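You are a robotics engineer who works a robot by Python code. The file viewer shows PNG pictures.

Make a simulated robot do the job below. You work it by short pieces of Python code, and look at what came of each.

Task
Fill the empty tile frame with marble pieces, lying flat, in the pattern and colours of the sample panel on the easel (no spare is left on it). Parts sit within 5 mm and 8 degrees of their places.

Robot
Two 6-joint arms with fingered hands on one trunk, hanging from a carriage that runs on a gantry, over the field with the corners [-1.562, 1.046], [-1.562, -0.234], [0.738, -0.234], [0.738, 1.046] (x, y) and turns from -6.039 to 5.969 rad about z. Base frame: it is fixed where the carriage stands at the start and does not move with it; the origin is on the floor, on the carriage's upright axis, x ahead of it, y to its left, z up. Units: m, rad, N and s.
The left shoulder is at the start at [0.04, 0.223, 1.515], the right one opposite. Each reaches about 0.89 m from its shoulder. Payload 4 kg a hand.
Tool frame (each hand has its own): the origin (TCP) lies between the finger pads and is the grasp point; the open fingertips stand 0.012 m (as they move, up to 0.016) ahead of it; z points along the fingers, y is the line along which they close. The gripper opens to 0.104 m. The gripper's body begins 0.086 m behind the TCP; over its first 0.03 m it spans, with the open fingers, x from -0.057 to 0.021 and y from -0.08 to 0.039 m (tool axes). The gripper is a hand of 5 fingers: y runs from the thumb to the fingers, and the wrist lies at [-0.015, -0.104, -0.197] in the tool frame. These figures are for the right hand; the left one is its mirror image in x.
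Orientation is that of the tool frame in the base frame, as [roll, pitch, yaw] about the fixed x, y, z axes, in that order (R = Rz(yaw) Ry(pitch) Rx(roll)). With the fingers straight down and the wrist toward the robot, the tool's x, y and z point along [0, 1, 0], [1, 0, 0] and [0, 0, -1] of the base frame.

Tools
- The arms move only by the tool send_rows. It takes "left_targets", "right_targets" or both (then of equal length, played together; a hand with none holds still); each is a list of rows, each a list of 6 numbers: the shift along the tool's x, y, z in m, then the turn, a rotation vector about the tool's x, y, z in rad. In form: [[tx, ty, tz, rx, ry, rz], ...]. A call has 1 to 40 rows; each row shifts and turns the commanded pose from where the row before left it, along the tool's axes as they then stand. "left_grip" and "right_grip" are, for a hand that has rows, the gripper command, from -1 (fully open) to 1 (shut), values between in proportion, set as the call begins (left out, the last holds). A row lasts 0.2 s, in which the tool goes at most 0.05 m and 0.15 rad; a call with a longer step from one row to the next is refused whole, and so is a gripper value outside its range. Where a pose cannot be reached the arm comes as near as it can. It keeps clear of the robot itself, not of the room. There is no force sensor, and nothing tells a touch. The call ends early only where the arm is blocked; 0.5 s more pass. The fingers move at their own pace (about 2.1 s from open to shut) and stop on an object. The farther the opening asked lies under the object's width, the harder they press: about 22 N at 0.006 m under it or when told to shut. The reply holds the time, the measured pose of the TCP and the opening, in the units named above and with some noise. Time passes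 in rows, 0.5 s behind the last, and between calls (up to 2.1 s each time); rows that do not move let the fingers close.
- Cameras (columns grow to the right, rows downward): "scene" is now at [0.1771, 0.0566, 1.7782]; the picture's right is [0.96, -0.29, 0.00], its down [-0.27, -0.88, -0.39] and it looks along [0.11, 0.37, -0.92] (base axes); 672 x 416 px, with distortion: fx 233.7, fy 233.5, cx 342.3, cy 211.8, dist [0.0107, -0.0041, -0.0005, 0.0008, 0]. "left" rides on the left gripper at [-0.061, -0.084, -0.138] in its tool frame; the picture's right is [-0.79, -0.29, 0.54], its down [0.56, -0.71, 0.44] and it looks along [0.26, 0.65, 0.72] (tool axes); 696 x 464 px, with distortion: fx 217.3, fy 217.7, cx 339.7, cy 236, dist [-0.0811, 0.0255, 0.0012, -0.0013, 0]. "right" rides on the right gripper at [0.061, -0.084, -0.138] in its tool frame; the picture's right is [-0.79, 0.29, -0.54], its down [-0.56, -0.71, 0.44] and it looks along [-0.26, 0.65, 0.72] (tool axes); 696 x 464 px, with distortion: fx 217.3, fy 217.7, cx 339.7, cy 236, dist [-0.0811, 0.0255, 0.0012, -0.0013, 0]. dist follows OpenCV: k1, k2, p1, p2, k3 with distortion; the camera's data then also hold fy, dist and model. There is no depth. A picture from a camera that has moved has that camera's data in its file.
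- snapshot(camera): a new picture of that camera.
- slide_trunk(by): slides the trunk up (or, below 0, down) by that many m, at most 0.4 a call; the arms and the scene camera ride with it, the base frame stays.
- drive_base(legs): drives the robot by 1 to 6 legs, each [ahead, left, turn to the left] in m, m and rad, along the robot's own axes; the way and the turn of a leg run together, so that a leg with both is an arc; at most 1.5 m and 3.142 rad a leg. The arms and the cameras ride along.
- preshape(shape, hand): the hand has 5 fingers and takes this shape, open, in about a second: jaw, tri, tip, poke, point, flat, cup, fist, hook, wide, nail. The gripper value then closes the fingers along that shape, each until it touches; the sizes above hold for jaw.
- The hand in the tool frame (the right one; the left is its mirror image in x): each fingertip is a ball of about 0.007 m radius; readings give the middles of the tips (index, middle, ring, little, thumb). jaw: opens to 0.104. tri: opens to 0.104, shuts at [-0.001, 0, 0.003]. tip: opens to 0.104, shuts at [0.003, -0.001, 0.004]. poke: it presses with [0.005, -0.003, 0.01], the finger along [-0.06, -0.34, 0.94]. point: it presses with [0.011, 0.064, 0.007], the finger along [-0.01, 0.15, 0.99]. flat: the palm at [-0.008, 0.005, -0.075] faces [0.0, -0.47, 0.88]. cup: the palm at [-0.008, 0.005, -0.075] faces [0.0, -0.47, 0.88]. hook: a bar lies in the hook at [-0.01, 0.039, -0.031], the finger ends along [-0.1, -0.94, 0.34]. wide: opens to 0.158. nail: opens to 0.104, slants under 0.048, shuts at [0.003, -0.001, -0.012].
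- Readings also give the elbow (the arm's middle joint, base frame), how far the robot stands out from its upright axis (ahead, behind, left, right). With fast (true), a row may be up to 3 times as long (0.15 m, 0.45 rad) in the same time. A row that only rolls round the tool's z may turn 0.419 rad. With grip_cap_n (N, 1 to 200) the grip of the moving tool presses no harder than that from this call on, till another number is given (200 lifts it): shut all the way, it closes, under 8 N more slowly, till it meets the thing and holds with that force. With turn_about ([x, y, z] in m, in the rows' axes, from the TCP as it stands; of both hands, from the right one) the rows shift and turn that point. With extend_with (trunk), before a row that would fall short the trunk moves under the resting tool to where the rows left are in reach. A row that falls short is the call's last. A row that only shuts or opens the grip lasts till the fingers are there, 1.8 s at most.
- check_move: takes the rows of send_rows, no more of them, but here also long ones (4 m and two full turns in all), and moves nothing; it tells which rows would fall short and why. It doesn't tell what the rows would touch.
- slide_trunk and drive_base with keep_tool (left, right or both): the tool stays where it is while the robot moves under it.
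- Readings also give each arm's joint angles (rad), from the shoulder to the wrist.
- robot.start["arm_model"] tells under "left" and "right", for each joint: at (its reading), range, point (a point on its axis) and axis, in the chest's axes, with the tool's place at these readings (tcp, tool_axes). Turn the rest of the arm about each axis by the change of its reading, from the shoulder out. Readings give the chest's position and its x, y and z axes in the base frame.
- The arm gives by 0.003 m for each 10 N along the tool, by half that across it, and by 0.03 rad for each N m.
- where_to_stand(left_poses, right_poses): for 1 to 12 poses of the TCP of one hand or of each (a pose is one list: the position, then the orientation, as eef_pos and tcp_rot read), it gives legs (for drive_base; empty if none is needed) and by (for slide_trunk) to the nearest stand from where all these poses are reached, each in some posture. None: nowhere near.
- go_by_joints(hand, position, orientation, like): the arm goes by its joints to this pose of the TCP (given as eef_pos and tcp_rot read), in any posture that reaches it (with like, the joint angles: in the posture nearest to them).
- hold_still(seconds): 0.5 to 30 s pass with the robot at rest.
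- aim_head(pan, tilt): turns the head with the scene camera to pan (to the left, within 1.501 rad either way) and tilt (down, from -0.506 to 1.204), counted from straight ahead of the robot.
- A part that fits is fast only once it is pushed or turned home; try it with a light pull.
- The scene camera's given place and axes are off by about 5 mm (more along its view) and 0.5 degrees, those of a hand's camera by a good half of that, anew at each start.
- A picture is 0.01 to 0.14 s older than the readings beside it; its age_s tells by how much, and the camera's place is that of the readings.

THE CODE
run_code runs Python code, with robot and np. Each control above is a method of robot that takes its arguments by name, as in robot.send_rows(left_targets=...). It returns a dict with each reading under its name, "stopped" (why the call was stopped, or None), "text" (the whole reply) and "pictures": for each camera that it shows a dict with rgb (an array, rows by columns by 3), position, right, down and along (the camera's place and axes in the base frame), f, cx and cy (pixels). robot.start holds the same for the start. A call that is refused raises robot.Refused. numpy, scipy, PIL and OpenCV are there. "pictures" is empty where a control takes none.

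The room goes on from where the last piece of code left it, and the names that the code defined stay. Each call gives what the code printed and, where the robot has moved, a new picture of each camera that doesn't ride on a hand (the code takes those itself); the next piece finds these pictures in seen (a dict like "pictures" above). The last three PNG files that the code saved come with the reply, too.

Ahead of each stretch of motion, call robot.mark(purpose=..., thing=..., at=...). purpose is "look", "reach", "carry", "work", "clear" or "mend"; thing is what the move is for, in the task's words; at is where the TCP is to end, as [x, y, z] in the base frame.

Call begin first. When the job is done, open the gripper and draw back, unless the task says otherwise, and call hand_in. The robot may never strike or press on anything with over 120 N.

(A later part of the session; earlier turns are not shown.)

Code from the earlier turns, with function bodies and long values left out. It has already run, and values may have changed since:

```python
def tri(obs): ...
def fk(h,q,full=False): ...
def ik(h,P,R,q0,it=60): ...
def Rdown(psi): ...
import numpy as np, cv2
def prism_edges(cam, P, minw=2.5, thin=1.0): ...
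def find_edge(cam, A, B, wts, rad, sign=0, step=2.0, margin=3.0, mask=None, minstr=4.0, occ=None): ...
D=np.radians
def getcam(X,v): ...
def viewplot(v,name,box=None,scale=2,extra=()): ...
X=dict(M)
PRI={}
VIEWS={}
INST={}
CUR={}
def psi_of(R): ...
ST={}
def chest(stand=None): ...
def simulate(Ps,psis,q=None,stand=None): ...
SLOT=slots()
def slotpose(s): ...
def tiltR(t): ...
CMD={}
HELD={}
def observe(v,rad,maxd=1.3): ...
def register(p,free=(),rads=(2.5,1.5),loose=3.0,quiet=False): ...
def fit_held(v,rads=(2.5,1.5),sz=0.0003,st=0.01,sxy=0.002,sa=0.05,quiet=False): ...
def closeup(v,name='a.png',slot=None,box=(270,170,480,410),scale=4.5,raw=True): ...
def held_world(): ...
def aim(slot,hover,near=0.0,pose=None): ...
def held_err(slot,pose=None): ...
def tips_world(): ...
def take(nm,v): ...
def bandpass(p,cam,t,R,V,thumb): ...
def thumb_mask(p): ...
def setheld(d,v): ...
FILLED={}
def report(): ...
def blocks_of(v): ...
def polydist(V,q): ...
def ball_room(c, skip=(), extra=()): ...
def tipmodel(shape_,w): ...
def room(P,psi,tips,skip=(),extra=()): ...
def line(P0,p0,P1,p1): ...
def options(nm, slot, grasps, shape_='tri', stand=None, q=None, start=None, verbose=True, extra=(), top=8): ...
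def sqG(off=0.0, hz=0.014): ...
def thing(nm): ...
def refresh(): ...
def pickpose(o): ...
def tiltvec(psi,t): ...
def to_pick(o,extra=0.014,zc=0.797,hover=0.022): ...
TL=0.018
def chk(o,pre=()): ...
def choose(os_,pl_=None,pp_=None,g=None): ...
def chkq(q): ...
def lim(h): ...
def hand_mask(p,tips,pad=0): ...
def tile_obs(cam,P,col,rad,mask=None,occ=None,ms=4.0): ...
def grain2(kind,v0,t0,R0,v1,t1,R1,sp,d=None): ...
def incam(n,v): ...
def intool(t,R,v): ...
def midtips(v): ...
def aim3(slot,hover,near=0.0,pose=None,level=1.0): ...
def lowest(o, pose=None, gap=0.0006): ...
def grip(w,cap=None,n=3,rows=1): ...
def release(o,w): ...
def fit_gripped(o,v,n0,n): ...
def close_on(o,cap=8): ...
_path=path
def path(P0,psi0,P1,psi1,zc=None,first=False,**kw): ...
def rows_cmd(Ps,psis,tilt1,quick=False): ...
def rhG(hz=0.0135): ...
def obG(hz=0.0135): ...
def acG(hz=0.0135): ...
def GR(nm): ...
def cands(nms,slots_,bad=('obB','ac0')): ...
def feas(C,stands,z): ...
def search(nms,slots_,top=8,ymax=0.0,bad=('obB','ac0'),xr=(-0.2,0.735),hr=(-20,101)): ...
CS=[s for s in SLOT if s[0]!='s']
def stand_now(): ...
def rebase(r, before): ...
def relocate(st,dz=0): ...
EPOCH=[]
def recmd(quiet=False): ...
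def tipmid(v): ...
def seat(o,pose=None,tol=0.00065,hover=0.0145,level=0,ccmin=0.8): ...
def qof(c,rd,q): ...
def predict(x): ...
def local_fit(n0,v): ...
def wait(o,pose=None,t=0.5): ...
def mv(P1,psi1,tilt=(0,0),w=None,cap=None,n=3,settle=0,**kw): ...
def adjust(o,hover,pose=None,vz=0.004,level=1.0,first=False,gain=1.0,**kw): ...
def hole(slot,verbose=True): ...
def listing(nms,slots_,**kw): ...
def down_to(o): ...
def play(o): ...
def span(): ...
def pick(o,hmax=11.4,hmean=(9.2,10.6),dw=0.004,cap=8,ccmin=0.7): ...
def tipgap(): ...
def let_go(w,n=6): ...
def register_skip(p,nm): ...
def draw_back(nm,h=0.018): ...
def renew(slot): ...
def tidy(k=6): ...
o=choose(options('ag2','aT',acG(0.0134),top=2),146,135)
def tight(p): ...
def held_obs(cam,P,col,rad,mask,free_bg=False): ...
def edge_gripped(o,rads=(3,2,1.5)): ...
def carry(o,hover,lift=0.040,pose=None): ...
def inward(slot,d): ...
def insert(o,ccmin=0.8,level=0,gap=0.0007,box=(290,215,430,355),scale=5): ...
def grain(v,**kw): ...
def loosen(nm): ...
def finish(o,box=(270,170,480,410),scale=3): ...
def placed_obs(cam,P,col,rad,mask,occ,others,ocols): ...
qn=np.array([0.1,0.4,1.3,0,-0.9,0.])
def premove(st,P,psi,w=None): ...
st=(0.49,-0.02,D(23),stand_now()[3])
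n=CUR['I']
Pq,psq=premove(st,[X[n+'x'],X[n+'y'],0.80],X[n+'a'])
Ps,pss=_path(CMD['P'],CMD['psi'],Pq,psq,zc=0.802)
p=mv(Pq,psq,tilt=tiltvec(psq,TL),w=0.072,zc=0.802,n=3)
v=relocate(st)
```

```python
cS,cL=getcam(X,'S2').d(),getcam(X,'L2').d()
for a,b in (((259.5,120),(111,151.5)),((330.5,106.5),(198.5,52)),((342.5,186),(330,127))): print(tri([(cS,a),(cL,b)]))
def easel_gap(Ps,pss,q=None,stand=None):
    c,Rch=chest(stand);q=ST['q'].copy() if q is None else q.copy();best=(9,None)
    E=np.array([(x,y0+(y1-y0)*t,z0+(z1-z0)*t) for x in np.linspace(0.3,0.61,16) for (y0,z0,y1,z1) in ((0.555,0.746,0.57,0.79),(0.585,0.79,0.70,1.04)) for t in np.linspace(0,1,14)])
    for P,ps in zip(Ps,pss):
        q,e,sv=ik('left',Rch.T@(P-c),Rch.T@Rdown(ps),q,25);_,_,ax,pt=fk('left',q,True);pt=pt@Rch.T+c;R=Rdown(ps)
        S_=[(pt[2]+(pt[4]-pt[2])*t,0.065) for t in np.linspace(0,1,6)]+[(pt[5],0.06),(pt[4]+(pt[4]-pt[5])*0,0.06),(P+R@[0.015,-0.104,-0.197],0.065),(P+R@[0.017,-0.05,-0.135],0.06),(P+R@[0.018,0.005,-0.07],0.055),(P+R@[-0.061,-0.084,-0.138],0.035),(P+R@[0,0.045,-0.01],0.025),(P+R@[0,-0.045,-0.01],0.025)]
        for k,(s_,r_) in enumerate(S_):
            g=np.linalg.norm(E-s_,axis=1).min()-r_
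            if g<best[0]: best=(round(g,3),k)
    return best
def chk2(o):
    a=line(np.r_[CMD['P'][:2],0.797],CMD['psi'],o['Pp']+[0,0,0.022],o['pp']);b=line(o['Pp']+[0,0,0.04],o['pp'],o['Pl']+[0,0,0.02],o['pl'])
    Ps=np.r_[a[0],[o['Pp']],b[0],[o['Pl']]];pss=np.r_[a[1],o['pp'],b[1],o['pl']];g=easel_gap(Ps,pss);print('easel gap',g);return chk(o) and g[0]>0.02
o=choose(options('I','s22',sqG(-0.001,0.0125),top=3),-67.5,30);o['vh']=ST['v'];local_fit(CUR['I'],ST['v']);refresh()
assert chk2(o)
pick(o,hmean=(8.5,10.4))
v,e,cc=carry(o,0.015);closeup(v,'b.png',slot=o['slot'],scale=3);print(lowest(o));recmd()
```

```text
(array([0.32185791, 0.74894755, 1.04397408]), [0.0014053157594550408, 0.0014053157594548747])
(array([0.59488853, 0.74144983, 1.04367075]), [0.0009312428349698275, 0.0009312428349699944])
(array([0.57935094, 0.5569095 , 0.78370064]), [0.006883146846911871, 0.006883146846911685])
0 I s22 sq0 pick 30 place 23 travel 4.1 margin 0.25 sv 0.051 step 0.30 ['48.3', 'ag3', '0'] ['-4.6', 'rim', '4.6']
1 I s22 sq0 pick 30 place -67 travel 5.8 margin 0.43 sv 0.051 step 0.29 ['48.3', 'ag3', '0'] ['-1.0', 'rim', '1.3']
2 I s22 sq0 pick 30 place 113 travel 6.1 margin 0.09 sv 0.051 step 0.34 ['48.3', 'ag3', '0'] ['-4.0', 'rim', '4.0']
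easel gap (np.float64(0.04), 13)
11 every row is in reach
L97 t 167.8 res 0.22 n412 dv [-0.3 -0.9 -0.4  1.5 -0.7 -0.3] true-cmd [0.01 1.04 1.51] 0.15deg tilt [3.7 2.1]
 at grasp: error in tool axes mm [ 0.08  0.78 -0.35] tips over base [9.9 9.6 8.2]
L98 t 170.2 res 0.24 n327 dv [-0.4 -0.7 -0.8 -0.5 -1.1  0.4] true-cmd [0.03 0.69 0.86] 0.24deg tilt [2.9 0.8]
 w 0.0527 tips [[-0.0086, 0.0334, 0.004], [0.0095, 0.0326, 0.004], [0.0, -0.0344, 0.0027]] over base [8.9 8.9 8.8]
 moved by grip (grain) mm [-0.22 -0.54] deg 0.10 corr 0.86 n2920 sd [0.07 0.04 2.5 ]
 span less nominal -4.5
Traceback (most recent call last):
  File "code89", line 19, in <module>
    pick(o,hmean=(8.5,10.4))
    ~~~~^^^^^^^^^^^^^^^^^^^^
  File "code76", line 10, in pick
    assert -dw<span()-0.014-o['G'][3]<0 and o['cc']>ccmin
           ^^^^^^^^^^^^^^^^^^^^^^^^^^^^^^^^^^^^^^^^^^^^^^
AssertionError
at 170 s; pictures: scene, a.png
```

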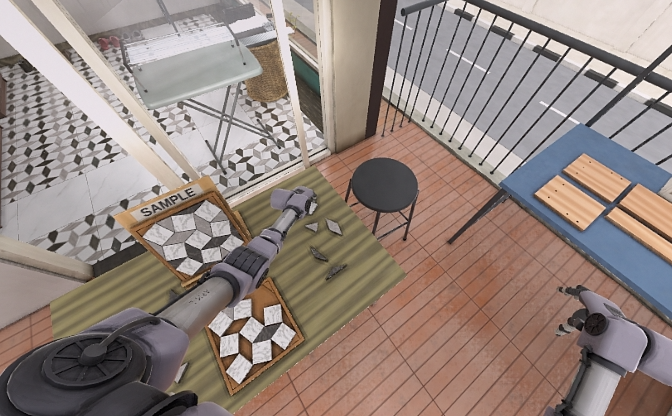

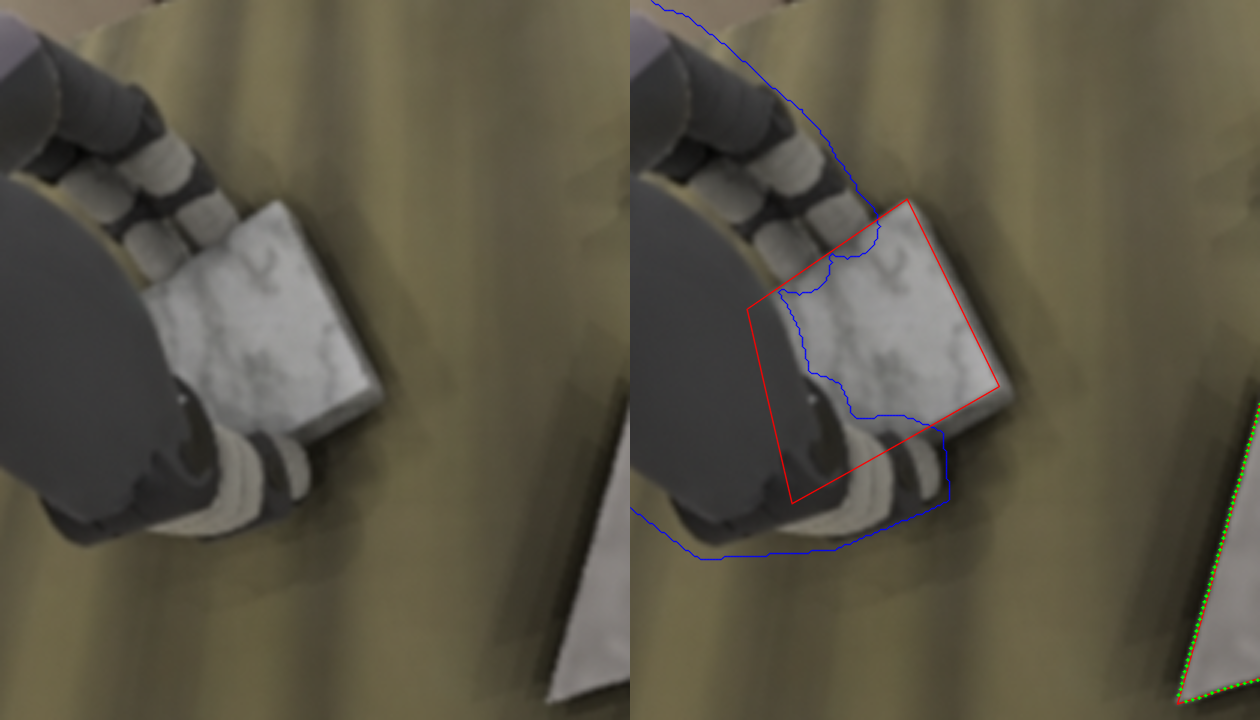

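```python
pick.__defaults__=(11.4,(9.2,10.6),0.0058,8,0.7)
v,e,cc=carry(o,0.015);closeup(v,'b.png',slot=o['slot'],scale=3);print(lowest(o));recmd()
```

```text
L99 t 174.4 res 0.17 n1437 dv [-0.5  0.3  0.2  1.   0.5 -0.5] true-cmd [-1.65  1.23 -0.08] 0.05deg tilt [ 3.2 -0.3]
 grain: tips moved [0. 0. 0.] rest mm [-0.08 -0.07 -0.08] deg [-0.08 -0.03  0.88] corr 0.95 n2927 sd [0.2 0.1 0.3 5.5 5.  2.3]
 held vs s22 dx,dy mm [-1.75  0.6 ] deg 0.70 bottom corners over floor [14.  14.1 14.2 14. ]
0.0009658959931770455
 command frame shifted [-0.6  0.9  0.9  1.2 -3.2 -1. ]
at 174 s; pictures: scene, b.png
```

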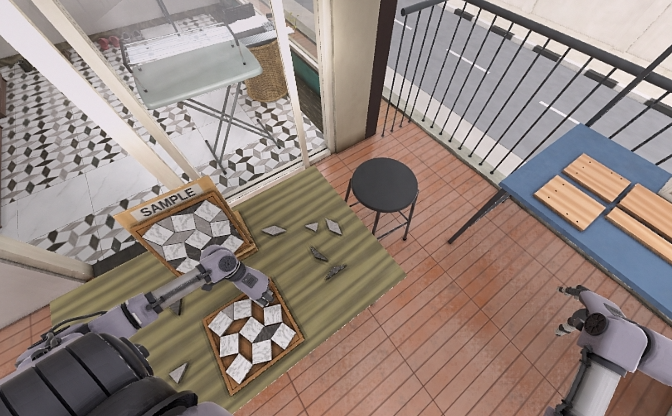

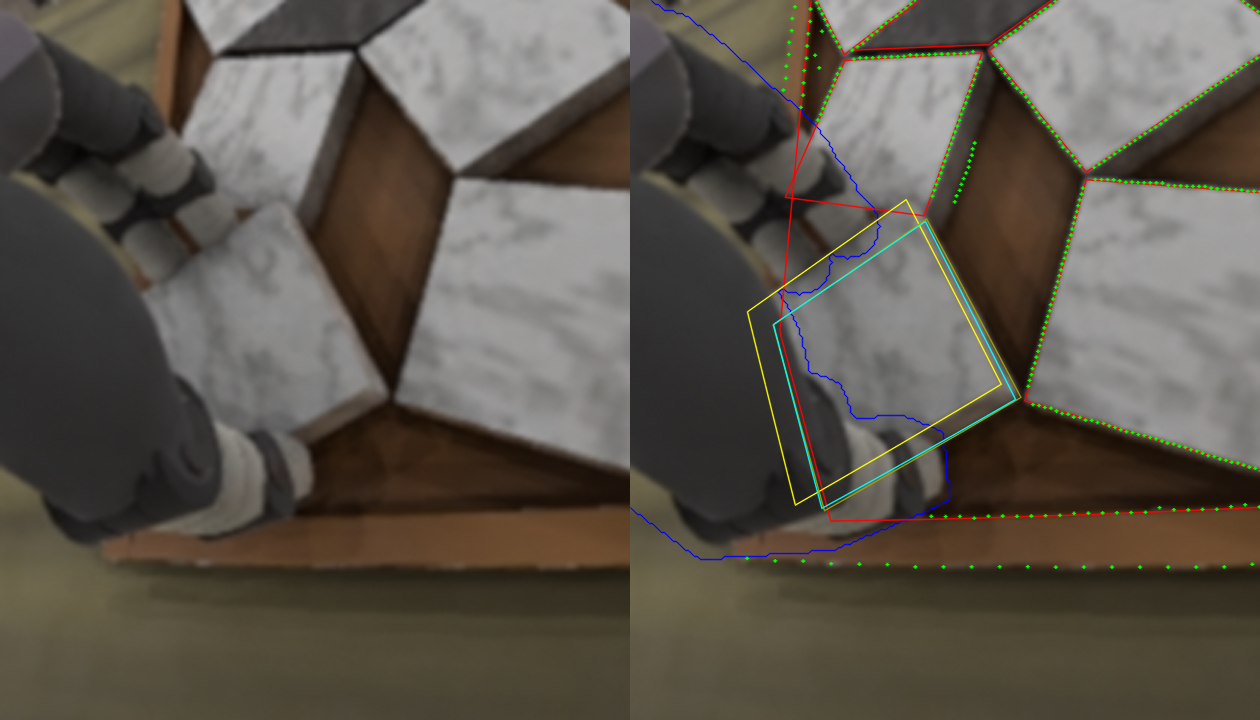

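```python
pose=slotpose('s22')+[0.0001,0.0002,0]
Pt,pst,tl,_,_=aim3(o['slot'],0.0022,0,pose,0)
v,e,cc=adjust(o,0.0022,pose,first=True,level=0)
if np.linalg.norm(e[:2])>0.0007 or abs(e[2])>D(0.8): v,e,cc=adjust(o,0.0018,pose,level=0,gain=0.8)
print('tip gap',tipgap(),room(ST['TP'],psi_of(ST['TR']),tipmodel('tri',0.0615)));closeup(v,'b.png',slot=o['slot'],scale=3)
assert np.linalg.norm(e[:2])<0.001
v=release(o,0.0612);v=draw_back(o['nm'],0.022);tidy(3);report();closeup(v,'a.png',slot=o['slot'],scale=3)
for s_ in CS:
    if s_ not in FILLED: hole(s_)
```

```text
L100 t 175.6 res 0.16 n1421 dv [-1.  -0.2 -0.3 -0.7 -0.3 -0.3] true-cmd [-0.62  0.66  1.09] -0.18deg tilt [ 0.6 -1.2]
 grain: tips moved [ 0.1  0.1 -0.2] rest mm [-0.25 -0.02  0.13] deg [5.68 0.89 0.42] corr 0.97 n2919 sd [0.2 0.1 0.3 5.4 4.8 2. ]
 held vs s22 dx,dy mm [1.18 1.17] deg -0.75 bottom corners over floor [0.2 6.2 7.2 1.2]
L101 t 176.2 res 0.16 n1439 dv [-0.6 -1.7  0.5  0.8  2.   0.7] true-cmd [0.01 1.6  2.31] -0.40deg tilt [ 2.3 -0.1]
 grain: tips moved [ 0.1  0.1 -0.2] rest mm [-0.24  0.13  0.8 ] deg [5.74 0.7  0.07] corr 0.97 n2895 sd [0.2 0.1 0.2 5.1 4.6 2. ]
 held vs s22 dx,dy mm [1.05 1.19] deg -0.72 bottom corners over floor [0.2 6.4 7.2 1. ]
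tip gap 0.0015391972360860153 (np.float64(1.4), 'G', 0)
Traceback (most recent call last):
  File "code91", line 7, in <module>
    assert np.linalg.norm(e[:2])<0.001
           ^^^^^^^^^^^^^^^^^^^^^^^^^^^
AssertionError
at 176 s; pictures: scene, b.png
```

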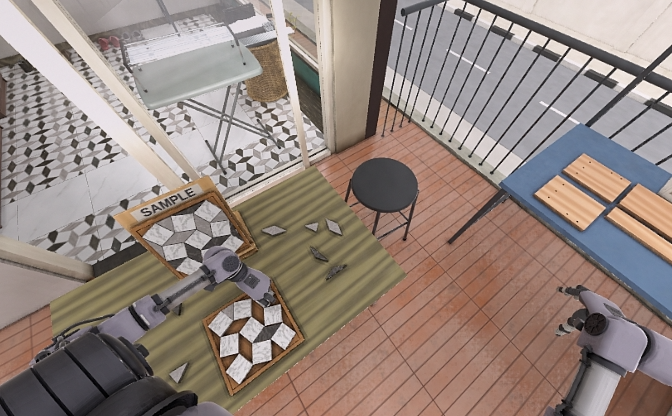

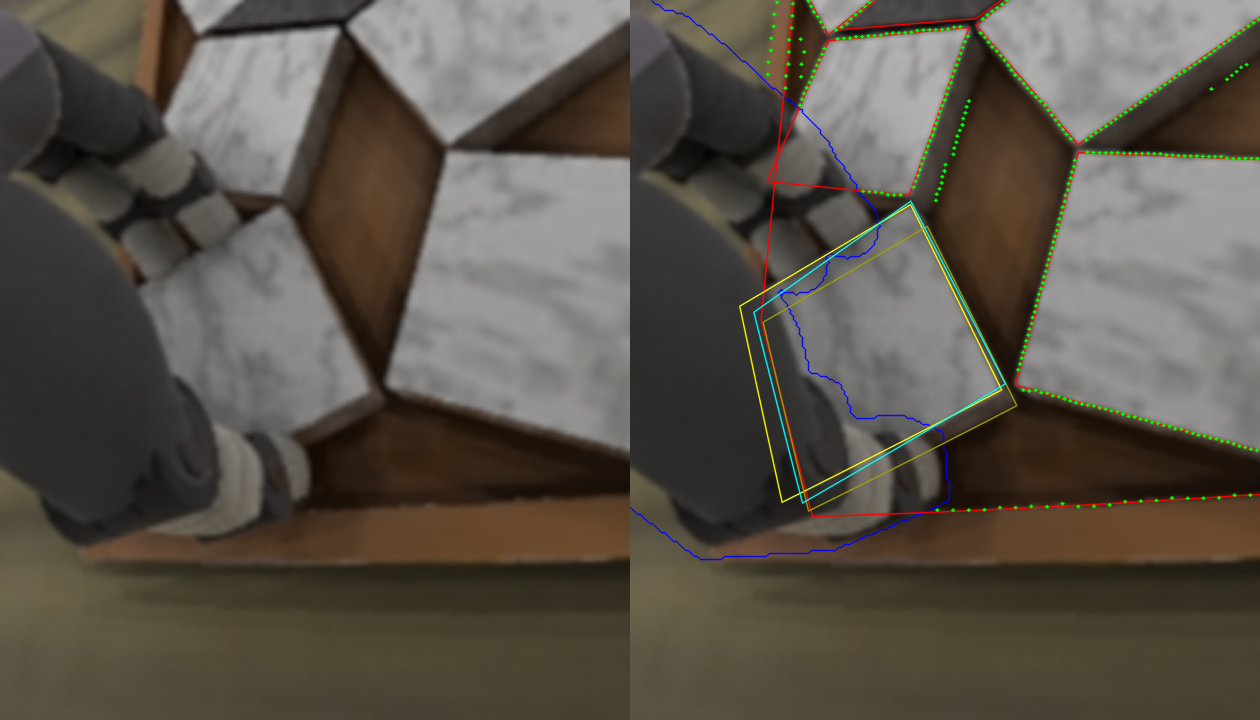

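```python
for v_ in ('L100','L101'): VIEWS[v_]['touch']=True
pose=slotpose('s22')+[-0.0003,-0.0001,0]
robot.mark(purpose='mend',thing=thing('I'),at=(ST['TP']+[0,0,0.003]).tolist())
Pt,pst,tl,Pd,Rd=aim3(o['slot'],0.0085,0,pose,1.0)
p=mv(Pd-[-0.0005,0.0005,0],pst,tilt=tl,vz=0.003,n=5,nmin=3,settle=1)
v=register(p);d,cc=grain(v,st=0.1);setheld(d,v);e=held_err('s22',pose);closeup(v,'b.png',slot=o['slot'],scale=3)
```

```text
L102 t 177.5 res 0.17 n1259 dv [-0.1  1.2  1.1 -1.  -0.2 -0.6] true-cmd [-0.92  0.46  0.85] -0.10deg tilt [ 1.  -3.5]
 grain: tips moved [ 0.1  0.1 -0.2] rest mm [-0.19 -0.03 -0.19] deg [3.25 0.87 0.79] corr 0.97 n2868 sd [0.2 0.1 0.3 5.8 5.2 2.3]
 held vs s22 dx,dy mm [-1.04 -0.33] deg 0.94 bottom corners over floor [9.7 7.  7.1 9.8]
at 178 s; pictures: scene, b.png
```

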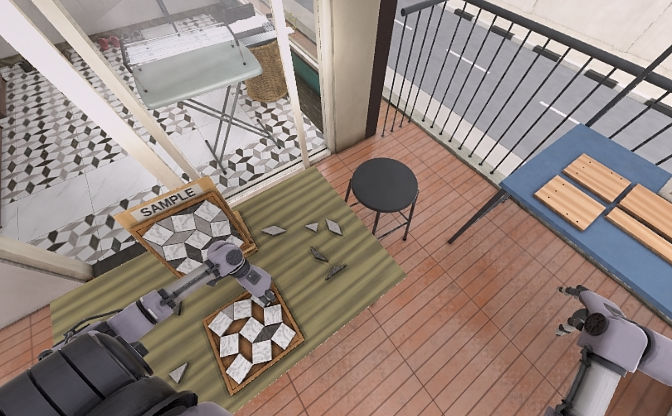

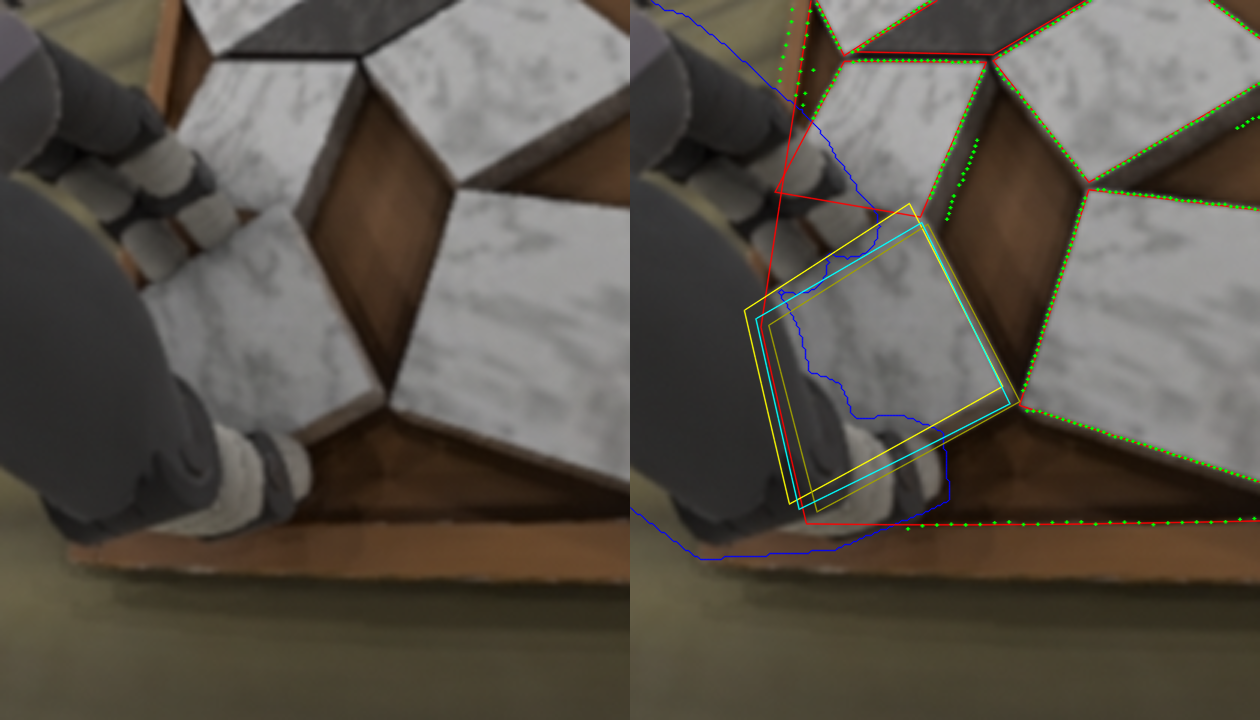

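```python
import inspect
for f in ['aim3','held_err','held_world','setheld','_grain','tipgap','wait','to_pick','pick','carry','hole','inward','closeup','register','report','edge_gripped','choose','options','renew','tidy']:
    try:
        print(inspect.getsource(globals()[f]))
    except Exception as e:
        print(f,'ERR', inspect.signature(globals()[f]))
print(HELD)
closeup(ST['v'],'a.png',slot='s22',box=(270,170,480,410),scale=4)
```

```text
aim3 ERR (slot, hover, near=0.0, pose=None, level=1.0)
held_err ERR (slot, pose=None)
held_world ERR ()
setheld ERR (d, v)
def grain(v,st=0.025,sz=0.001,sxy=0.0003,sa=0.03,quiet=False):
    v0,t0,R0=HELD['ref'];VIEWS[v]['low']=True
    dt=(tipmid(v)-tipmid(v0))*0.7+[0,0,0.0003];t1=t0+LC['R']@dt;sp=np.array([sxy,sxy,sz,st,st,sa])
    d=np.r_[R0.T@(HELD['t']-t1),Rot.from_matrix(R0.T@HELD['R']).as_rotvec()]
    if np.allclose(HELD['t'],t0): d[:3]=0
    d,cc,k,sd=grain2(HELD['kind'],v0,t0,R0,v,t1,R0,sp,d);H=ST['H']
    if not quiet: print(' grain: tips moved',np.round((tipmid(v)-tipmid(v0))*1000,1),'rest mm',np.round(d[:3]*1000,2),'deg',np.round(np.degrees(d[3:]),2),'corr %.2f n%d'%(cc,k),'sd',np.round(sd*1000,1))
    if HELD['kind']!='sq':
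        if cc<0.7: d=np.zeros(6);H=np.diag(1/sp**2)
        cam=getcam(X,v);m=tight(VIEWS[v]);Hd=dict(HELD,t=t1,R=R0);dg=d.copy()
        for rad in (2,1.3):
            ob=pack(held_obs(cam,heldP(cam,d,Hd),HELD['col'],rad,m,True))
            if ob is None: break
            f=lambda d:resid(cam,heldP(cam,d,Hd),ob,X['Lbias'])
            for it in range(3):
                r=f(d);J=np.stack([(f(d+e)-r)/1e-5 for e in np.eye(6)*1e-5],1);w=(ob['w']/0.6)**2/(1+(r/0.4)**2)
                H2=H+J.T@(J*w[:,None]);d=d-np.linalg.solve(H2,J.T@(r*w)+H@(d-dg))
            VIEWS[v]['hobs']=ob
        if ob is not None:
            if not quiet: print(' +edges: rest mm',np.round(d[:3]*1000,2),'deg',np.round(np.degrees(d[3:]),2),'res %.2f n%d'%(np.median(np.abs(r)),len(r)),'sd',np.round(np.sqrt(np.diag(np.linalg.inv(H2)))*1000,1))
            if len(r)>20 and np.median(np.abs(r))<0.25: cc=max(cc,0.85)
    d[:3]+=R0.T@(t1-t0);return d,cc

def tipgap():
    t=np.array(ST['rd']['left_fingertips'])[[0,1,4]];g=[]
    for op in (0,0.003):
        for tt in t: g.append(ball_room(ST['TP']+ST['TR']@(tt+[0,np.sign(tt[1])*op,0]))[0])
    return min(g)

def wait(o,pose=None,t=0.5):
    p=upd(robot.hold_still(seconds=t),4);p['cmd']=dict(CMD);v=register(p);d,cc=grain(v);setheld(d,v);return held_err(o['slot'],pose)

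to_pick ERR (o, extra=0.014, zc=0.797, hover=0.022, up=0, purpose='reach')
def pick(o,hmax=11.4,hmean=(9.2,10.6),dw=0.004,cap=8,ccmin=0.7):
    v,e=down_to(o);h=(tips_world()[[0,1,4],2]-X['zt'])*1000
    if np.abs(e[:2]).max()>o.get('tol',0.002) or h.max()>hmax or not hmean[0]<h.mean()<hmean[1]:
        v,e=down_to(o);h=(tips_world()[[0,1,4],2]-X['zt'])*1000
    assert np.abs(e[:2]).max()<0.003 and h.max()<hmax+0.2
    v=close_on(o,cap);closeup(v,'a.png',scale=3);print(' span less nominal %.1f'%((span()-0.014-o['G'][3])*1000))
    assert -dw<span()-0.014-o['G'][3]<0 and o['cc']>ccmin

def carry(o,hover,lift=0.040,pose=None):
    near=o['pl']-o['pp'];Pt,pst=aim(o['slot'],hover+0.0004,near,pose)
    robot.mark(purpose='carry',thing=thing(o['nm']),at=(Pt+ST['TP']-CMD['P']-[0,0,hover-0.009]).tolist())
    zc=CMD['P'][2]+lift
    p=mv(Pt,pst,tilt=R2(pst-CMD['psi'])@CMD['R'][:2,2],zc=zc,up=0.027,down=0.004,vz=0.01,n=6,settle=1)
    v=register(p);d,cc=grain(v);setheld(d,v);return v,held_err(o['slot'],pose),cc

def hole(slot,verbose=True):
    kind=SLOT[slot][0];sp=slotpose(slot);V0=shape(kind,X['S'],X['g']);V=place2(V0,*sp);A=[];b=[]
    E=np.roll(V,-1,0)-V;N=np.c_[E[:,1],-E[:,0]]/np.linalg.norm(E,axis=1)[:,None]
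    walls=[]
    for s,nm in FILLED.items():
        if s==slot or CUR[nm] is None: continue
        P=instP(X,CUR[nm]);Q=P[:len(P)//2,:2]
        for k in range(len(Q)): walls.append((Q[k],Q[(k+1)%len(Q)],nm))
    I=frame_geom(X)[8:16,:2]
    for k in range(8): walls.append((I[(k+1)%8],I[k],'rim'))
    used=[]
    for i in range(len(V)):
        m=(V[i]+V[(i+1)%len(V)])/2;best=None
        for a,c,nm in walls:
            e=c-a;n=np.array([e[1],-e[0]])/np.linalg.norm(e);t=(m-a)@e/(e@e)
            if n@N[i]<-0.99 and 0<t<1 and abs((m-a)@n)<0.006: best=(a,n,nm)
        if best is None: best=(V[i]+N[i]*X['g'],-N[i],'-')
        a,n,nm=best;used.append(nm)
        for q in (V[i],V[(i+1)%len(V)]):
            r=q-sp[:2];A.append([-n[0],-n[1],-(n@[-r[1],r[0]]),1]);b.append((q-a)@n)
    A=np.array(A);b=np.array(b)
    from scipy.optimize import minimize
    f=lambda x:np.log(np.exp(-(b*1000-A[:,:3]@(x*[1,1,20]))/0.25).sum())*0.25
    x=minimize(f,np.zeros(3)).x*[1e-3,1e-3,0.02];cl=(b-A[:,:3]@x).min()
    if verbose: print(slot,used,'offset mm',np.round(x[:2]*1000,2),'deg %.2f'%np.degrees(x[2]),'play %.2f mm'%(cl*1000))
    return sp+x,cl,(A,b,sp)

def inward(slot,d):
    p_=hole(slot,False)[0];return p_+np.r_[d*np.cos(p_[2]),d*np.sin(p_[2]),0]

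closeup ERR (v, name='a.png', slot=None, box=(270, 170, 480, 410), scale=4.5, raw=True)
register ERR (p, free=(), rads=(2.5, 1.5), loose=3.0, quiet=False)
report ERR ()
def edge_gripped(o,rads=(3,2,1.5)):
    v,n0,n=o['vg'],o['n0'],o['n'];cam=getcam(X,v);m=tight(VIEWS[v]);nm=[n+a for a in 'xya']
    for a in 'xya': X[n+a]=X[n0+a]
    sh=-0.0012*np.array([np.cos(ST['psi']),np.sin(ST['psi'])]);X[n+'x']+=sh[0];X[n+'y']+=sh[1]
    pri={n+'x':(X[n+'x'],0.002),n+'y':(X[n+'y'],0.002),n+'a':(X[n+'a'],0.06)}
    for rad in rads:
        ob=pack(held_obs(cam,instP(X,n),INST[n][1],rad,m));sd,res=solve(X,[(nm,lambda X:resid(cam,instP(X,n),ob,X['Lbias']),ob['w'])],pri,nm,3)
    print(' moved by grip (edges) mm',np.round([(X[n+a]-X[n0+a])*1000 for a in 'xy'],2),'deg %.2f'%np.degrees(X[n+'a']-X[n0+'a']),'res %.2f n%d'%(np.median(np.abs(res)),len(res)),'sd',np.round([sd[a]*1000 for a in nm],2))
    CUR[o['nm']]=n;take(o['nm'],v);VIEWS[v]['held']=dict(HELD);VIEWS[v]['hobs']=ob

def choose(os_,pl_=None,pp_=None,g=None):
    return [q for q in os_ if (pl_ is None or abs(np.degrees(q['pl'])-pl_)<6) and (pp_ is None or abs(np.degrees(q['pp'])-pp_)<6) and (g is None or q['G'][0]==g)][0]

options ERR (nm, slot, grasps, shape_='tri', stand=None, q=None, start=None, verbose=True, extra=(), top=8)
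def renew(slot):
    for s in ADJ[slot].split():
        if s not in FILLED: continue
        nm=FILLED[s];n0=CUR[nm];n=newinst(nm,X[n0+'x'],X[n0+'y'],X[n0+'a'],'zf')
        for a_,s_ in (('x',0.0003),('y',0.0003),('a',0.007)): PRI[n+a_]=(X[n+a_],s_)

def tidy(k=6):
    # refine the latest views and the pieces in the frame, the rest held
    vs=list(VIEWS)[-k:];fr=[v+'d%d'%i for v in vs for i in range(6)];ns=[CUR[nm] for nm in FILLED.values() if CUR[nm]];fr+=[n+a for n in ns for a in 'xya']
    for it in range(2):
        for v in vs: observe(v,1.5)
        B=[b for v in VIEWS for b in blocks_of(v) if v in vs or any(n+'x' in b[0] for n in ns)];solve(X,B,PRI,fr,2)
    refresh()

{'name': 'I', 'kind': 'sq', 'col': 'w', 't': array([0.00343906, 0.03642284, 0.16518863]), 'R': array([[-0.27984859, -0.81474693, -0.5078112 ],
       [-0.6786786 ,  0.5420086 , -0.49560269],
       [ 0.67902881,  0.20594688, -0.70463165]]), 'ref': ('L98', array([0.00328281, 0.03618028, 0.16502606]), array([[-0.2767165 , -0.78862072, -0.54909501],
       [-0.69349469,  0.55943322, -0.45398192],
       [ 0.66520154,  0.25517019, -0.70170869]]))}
at 178 s; pictures: a.png
```

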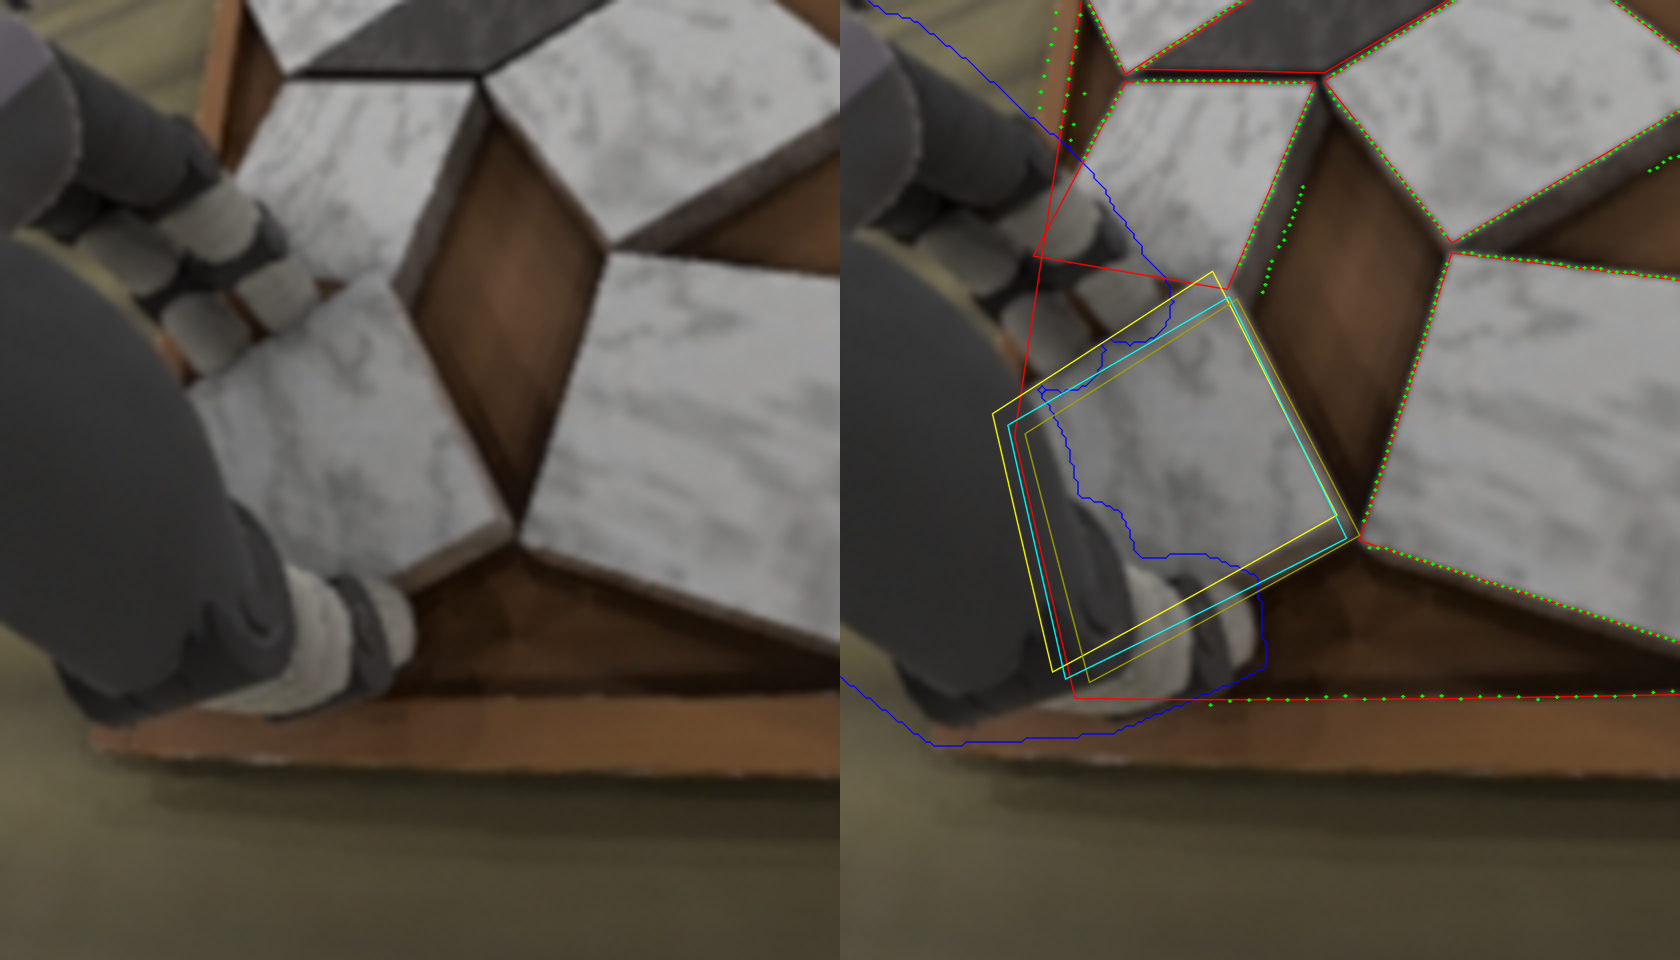

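```python
robot.mark(purpose='carry',thing=thing('I'),at=(ST['TP']+[0.0006,0.0002,-0.006]).tolist())
v,e,cc=adjust(o,0.0025,pose,level=1.0,first=True,gain=0.55,st=0.1)
print(tipgap())
closeup(v,'a.png',slot='s22',box=(270,170,480,410),scale=4)
```

```text
L103 t 178.4 res 0.16 n1324 dv [-0.9 -1.   0.5 -0.6  1.1  0.9] true-cmd [-0.68  0.6   0.51] -0.10deg tilt [-0.7 -3.7]
 grain: tips moved [ 0.1  0.1 -0.2] rest mm [-0.08  0.02 -0.34] deg [3.11 0.65 0.73] corr 0.97 n2911 sd [0.2 0.1 0.3 5.4 4.9 2.2]
 held vs s22 dx,dy mm [ 0.02 -0.07] deg 0.41 bottom corners over floor [2.2 2.  1.8 2. ]
0.0017823136138559676
at 178 s; pictures: scene, a.png
```

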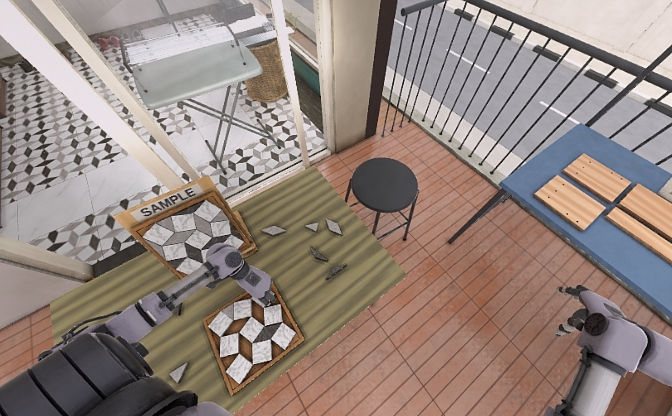

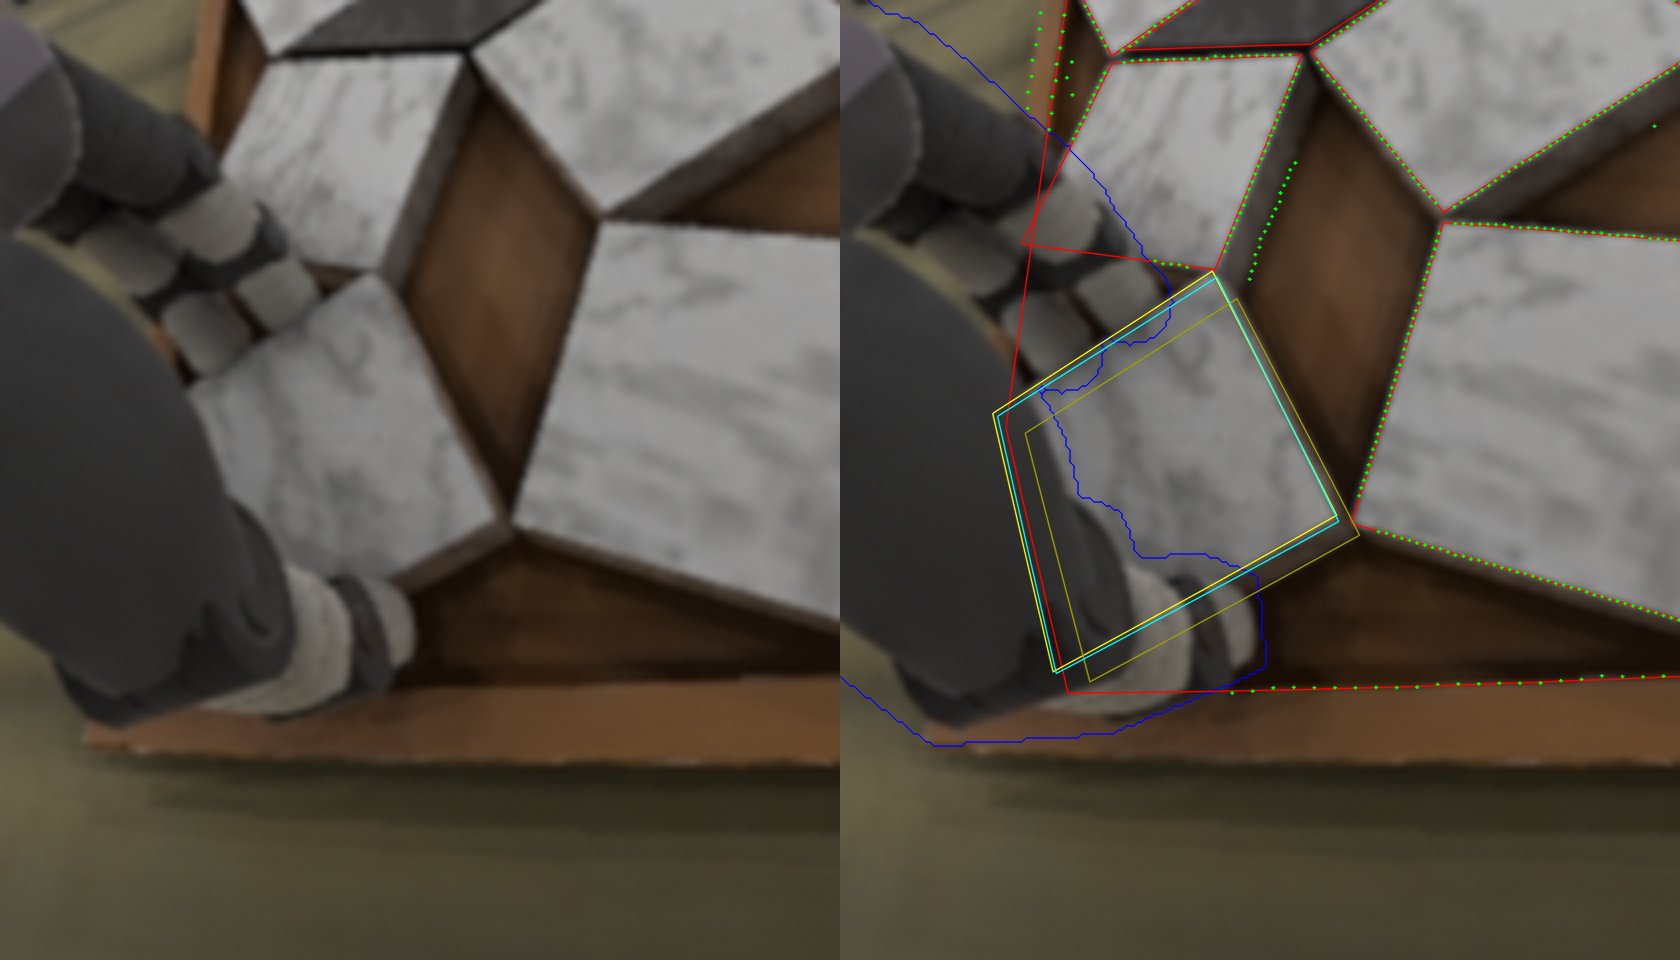

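```python
release(o,0.0612);v=draw_back(o['nm'],0.022);tidy(3);report()
closeup(v,'a.png',slot='s22',box=(270,170,480,410),scale=4)
```

```text
L104 t 179.9 res 0.16 n1331 dv [-1.2 -0.3 -0.3 -0.6  1.4  1. ] true-cmd [-0.65  0.53  0.62] -0.11deg tilt [-1.5 -3.2]
 moved on release mm [ 0.18 -0.11] deg -0.87 corr 0.92 n2918
 free fit: height mm -0.04 (0.38) tilt deg [-0.1 -0.8] [0.4 0.4] corr 0.92
L105 t 181.0 res 0.16 n1414 dv [-0.4  0.7  0.7  0.7  1.1  0.6] true-cmd [-0.31  0.66  0.81] -0.09deg tilt [-1.7 -1.9]
 since release mm [-0.08 -0.08] deg -0.10 corr 0.90 n3006
s11 A dx,dy mm [0.08 0.39] deg 0.24
s02 B dx,dy mm [-0.66  0.72] deg -0.14
s00 C dx,dy mm [ 0.35 -0.41] deg -0.38
s10 D dx,dy mm [-0.66 -0.22] deg -0.38
s21 G dx,dy mm [0.2  0.16] deg -0.07
s01 E dx,dy mm [-0.57  0.9 ] deg -0.44
s12 H dx,dy mm [0.11 0.36] deg 0.16
s20 F dx,dy mm [ 0.09 -0.6 ] deg -0.34
LR rd3 dx,dy mm [-1.75 -0.62] deg -1.66
aT ag2 dx,dy mm [-0.43 -0.48] deg -0.86
s22 I dx,dy mm [-0.13 -0.34] deg -0.33
at 181 s; pictures: scene, a.png
```

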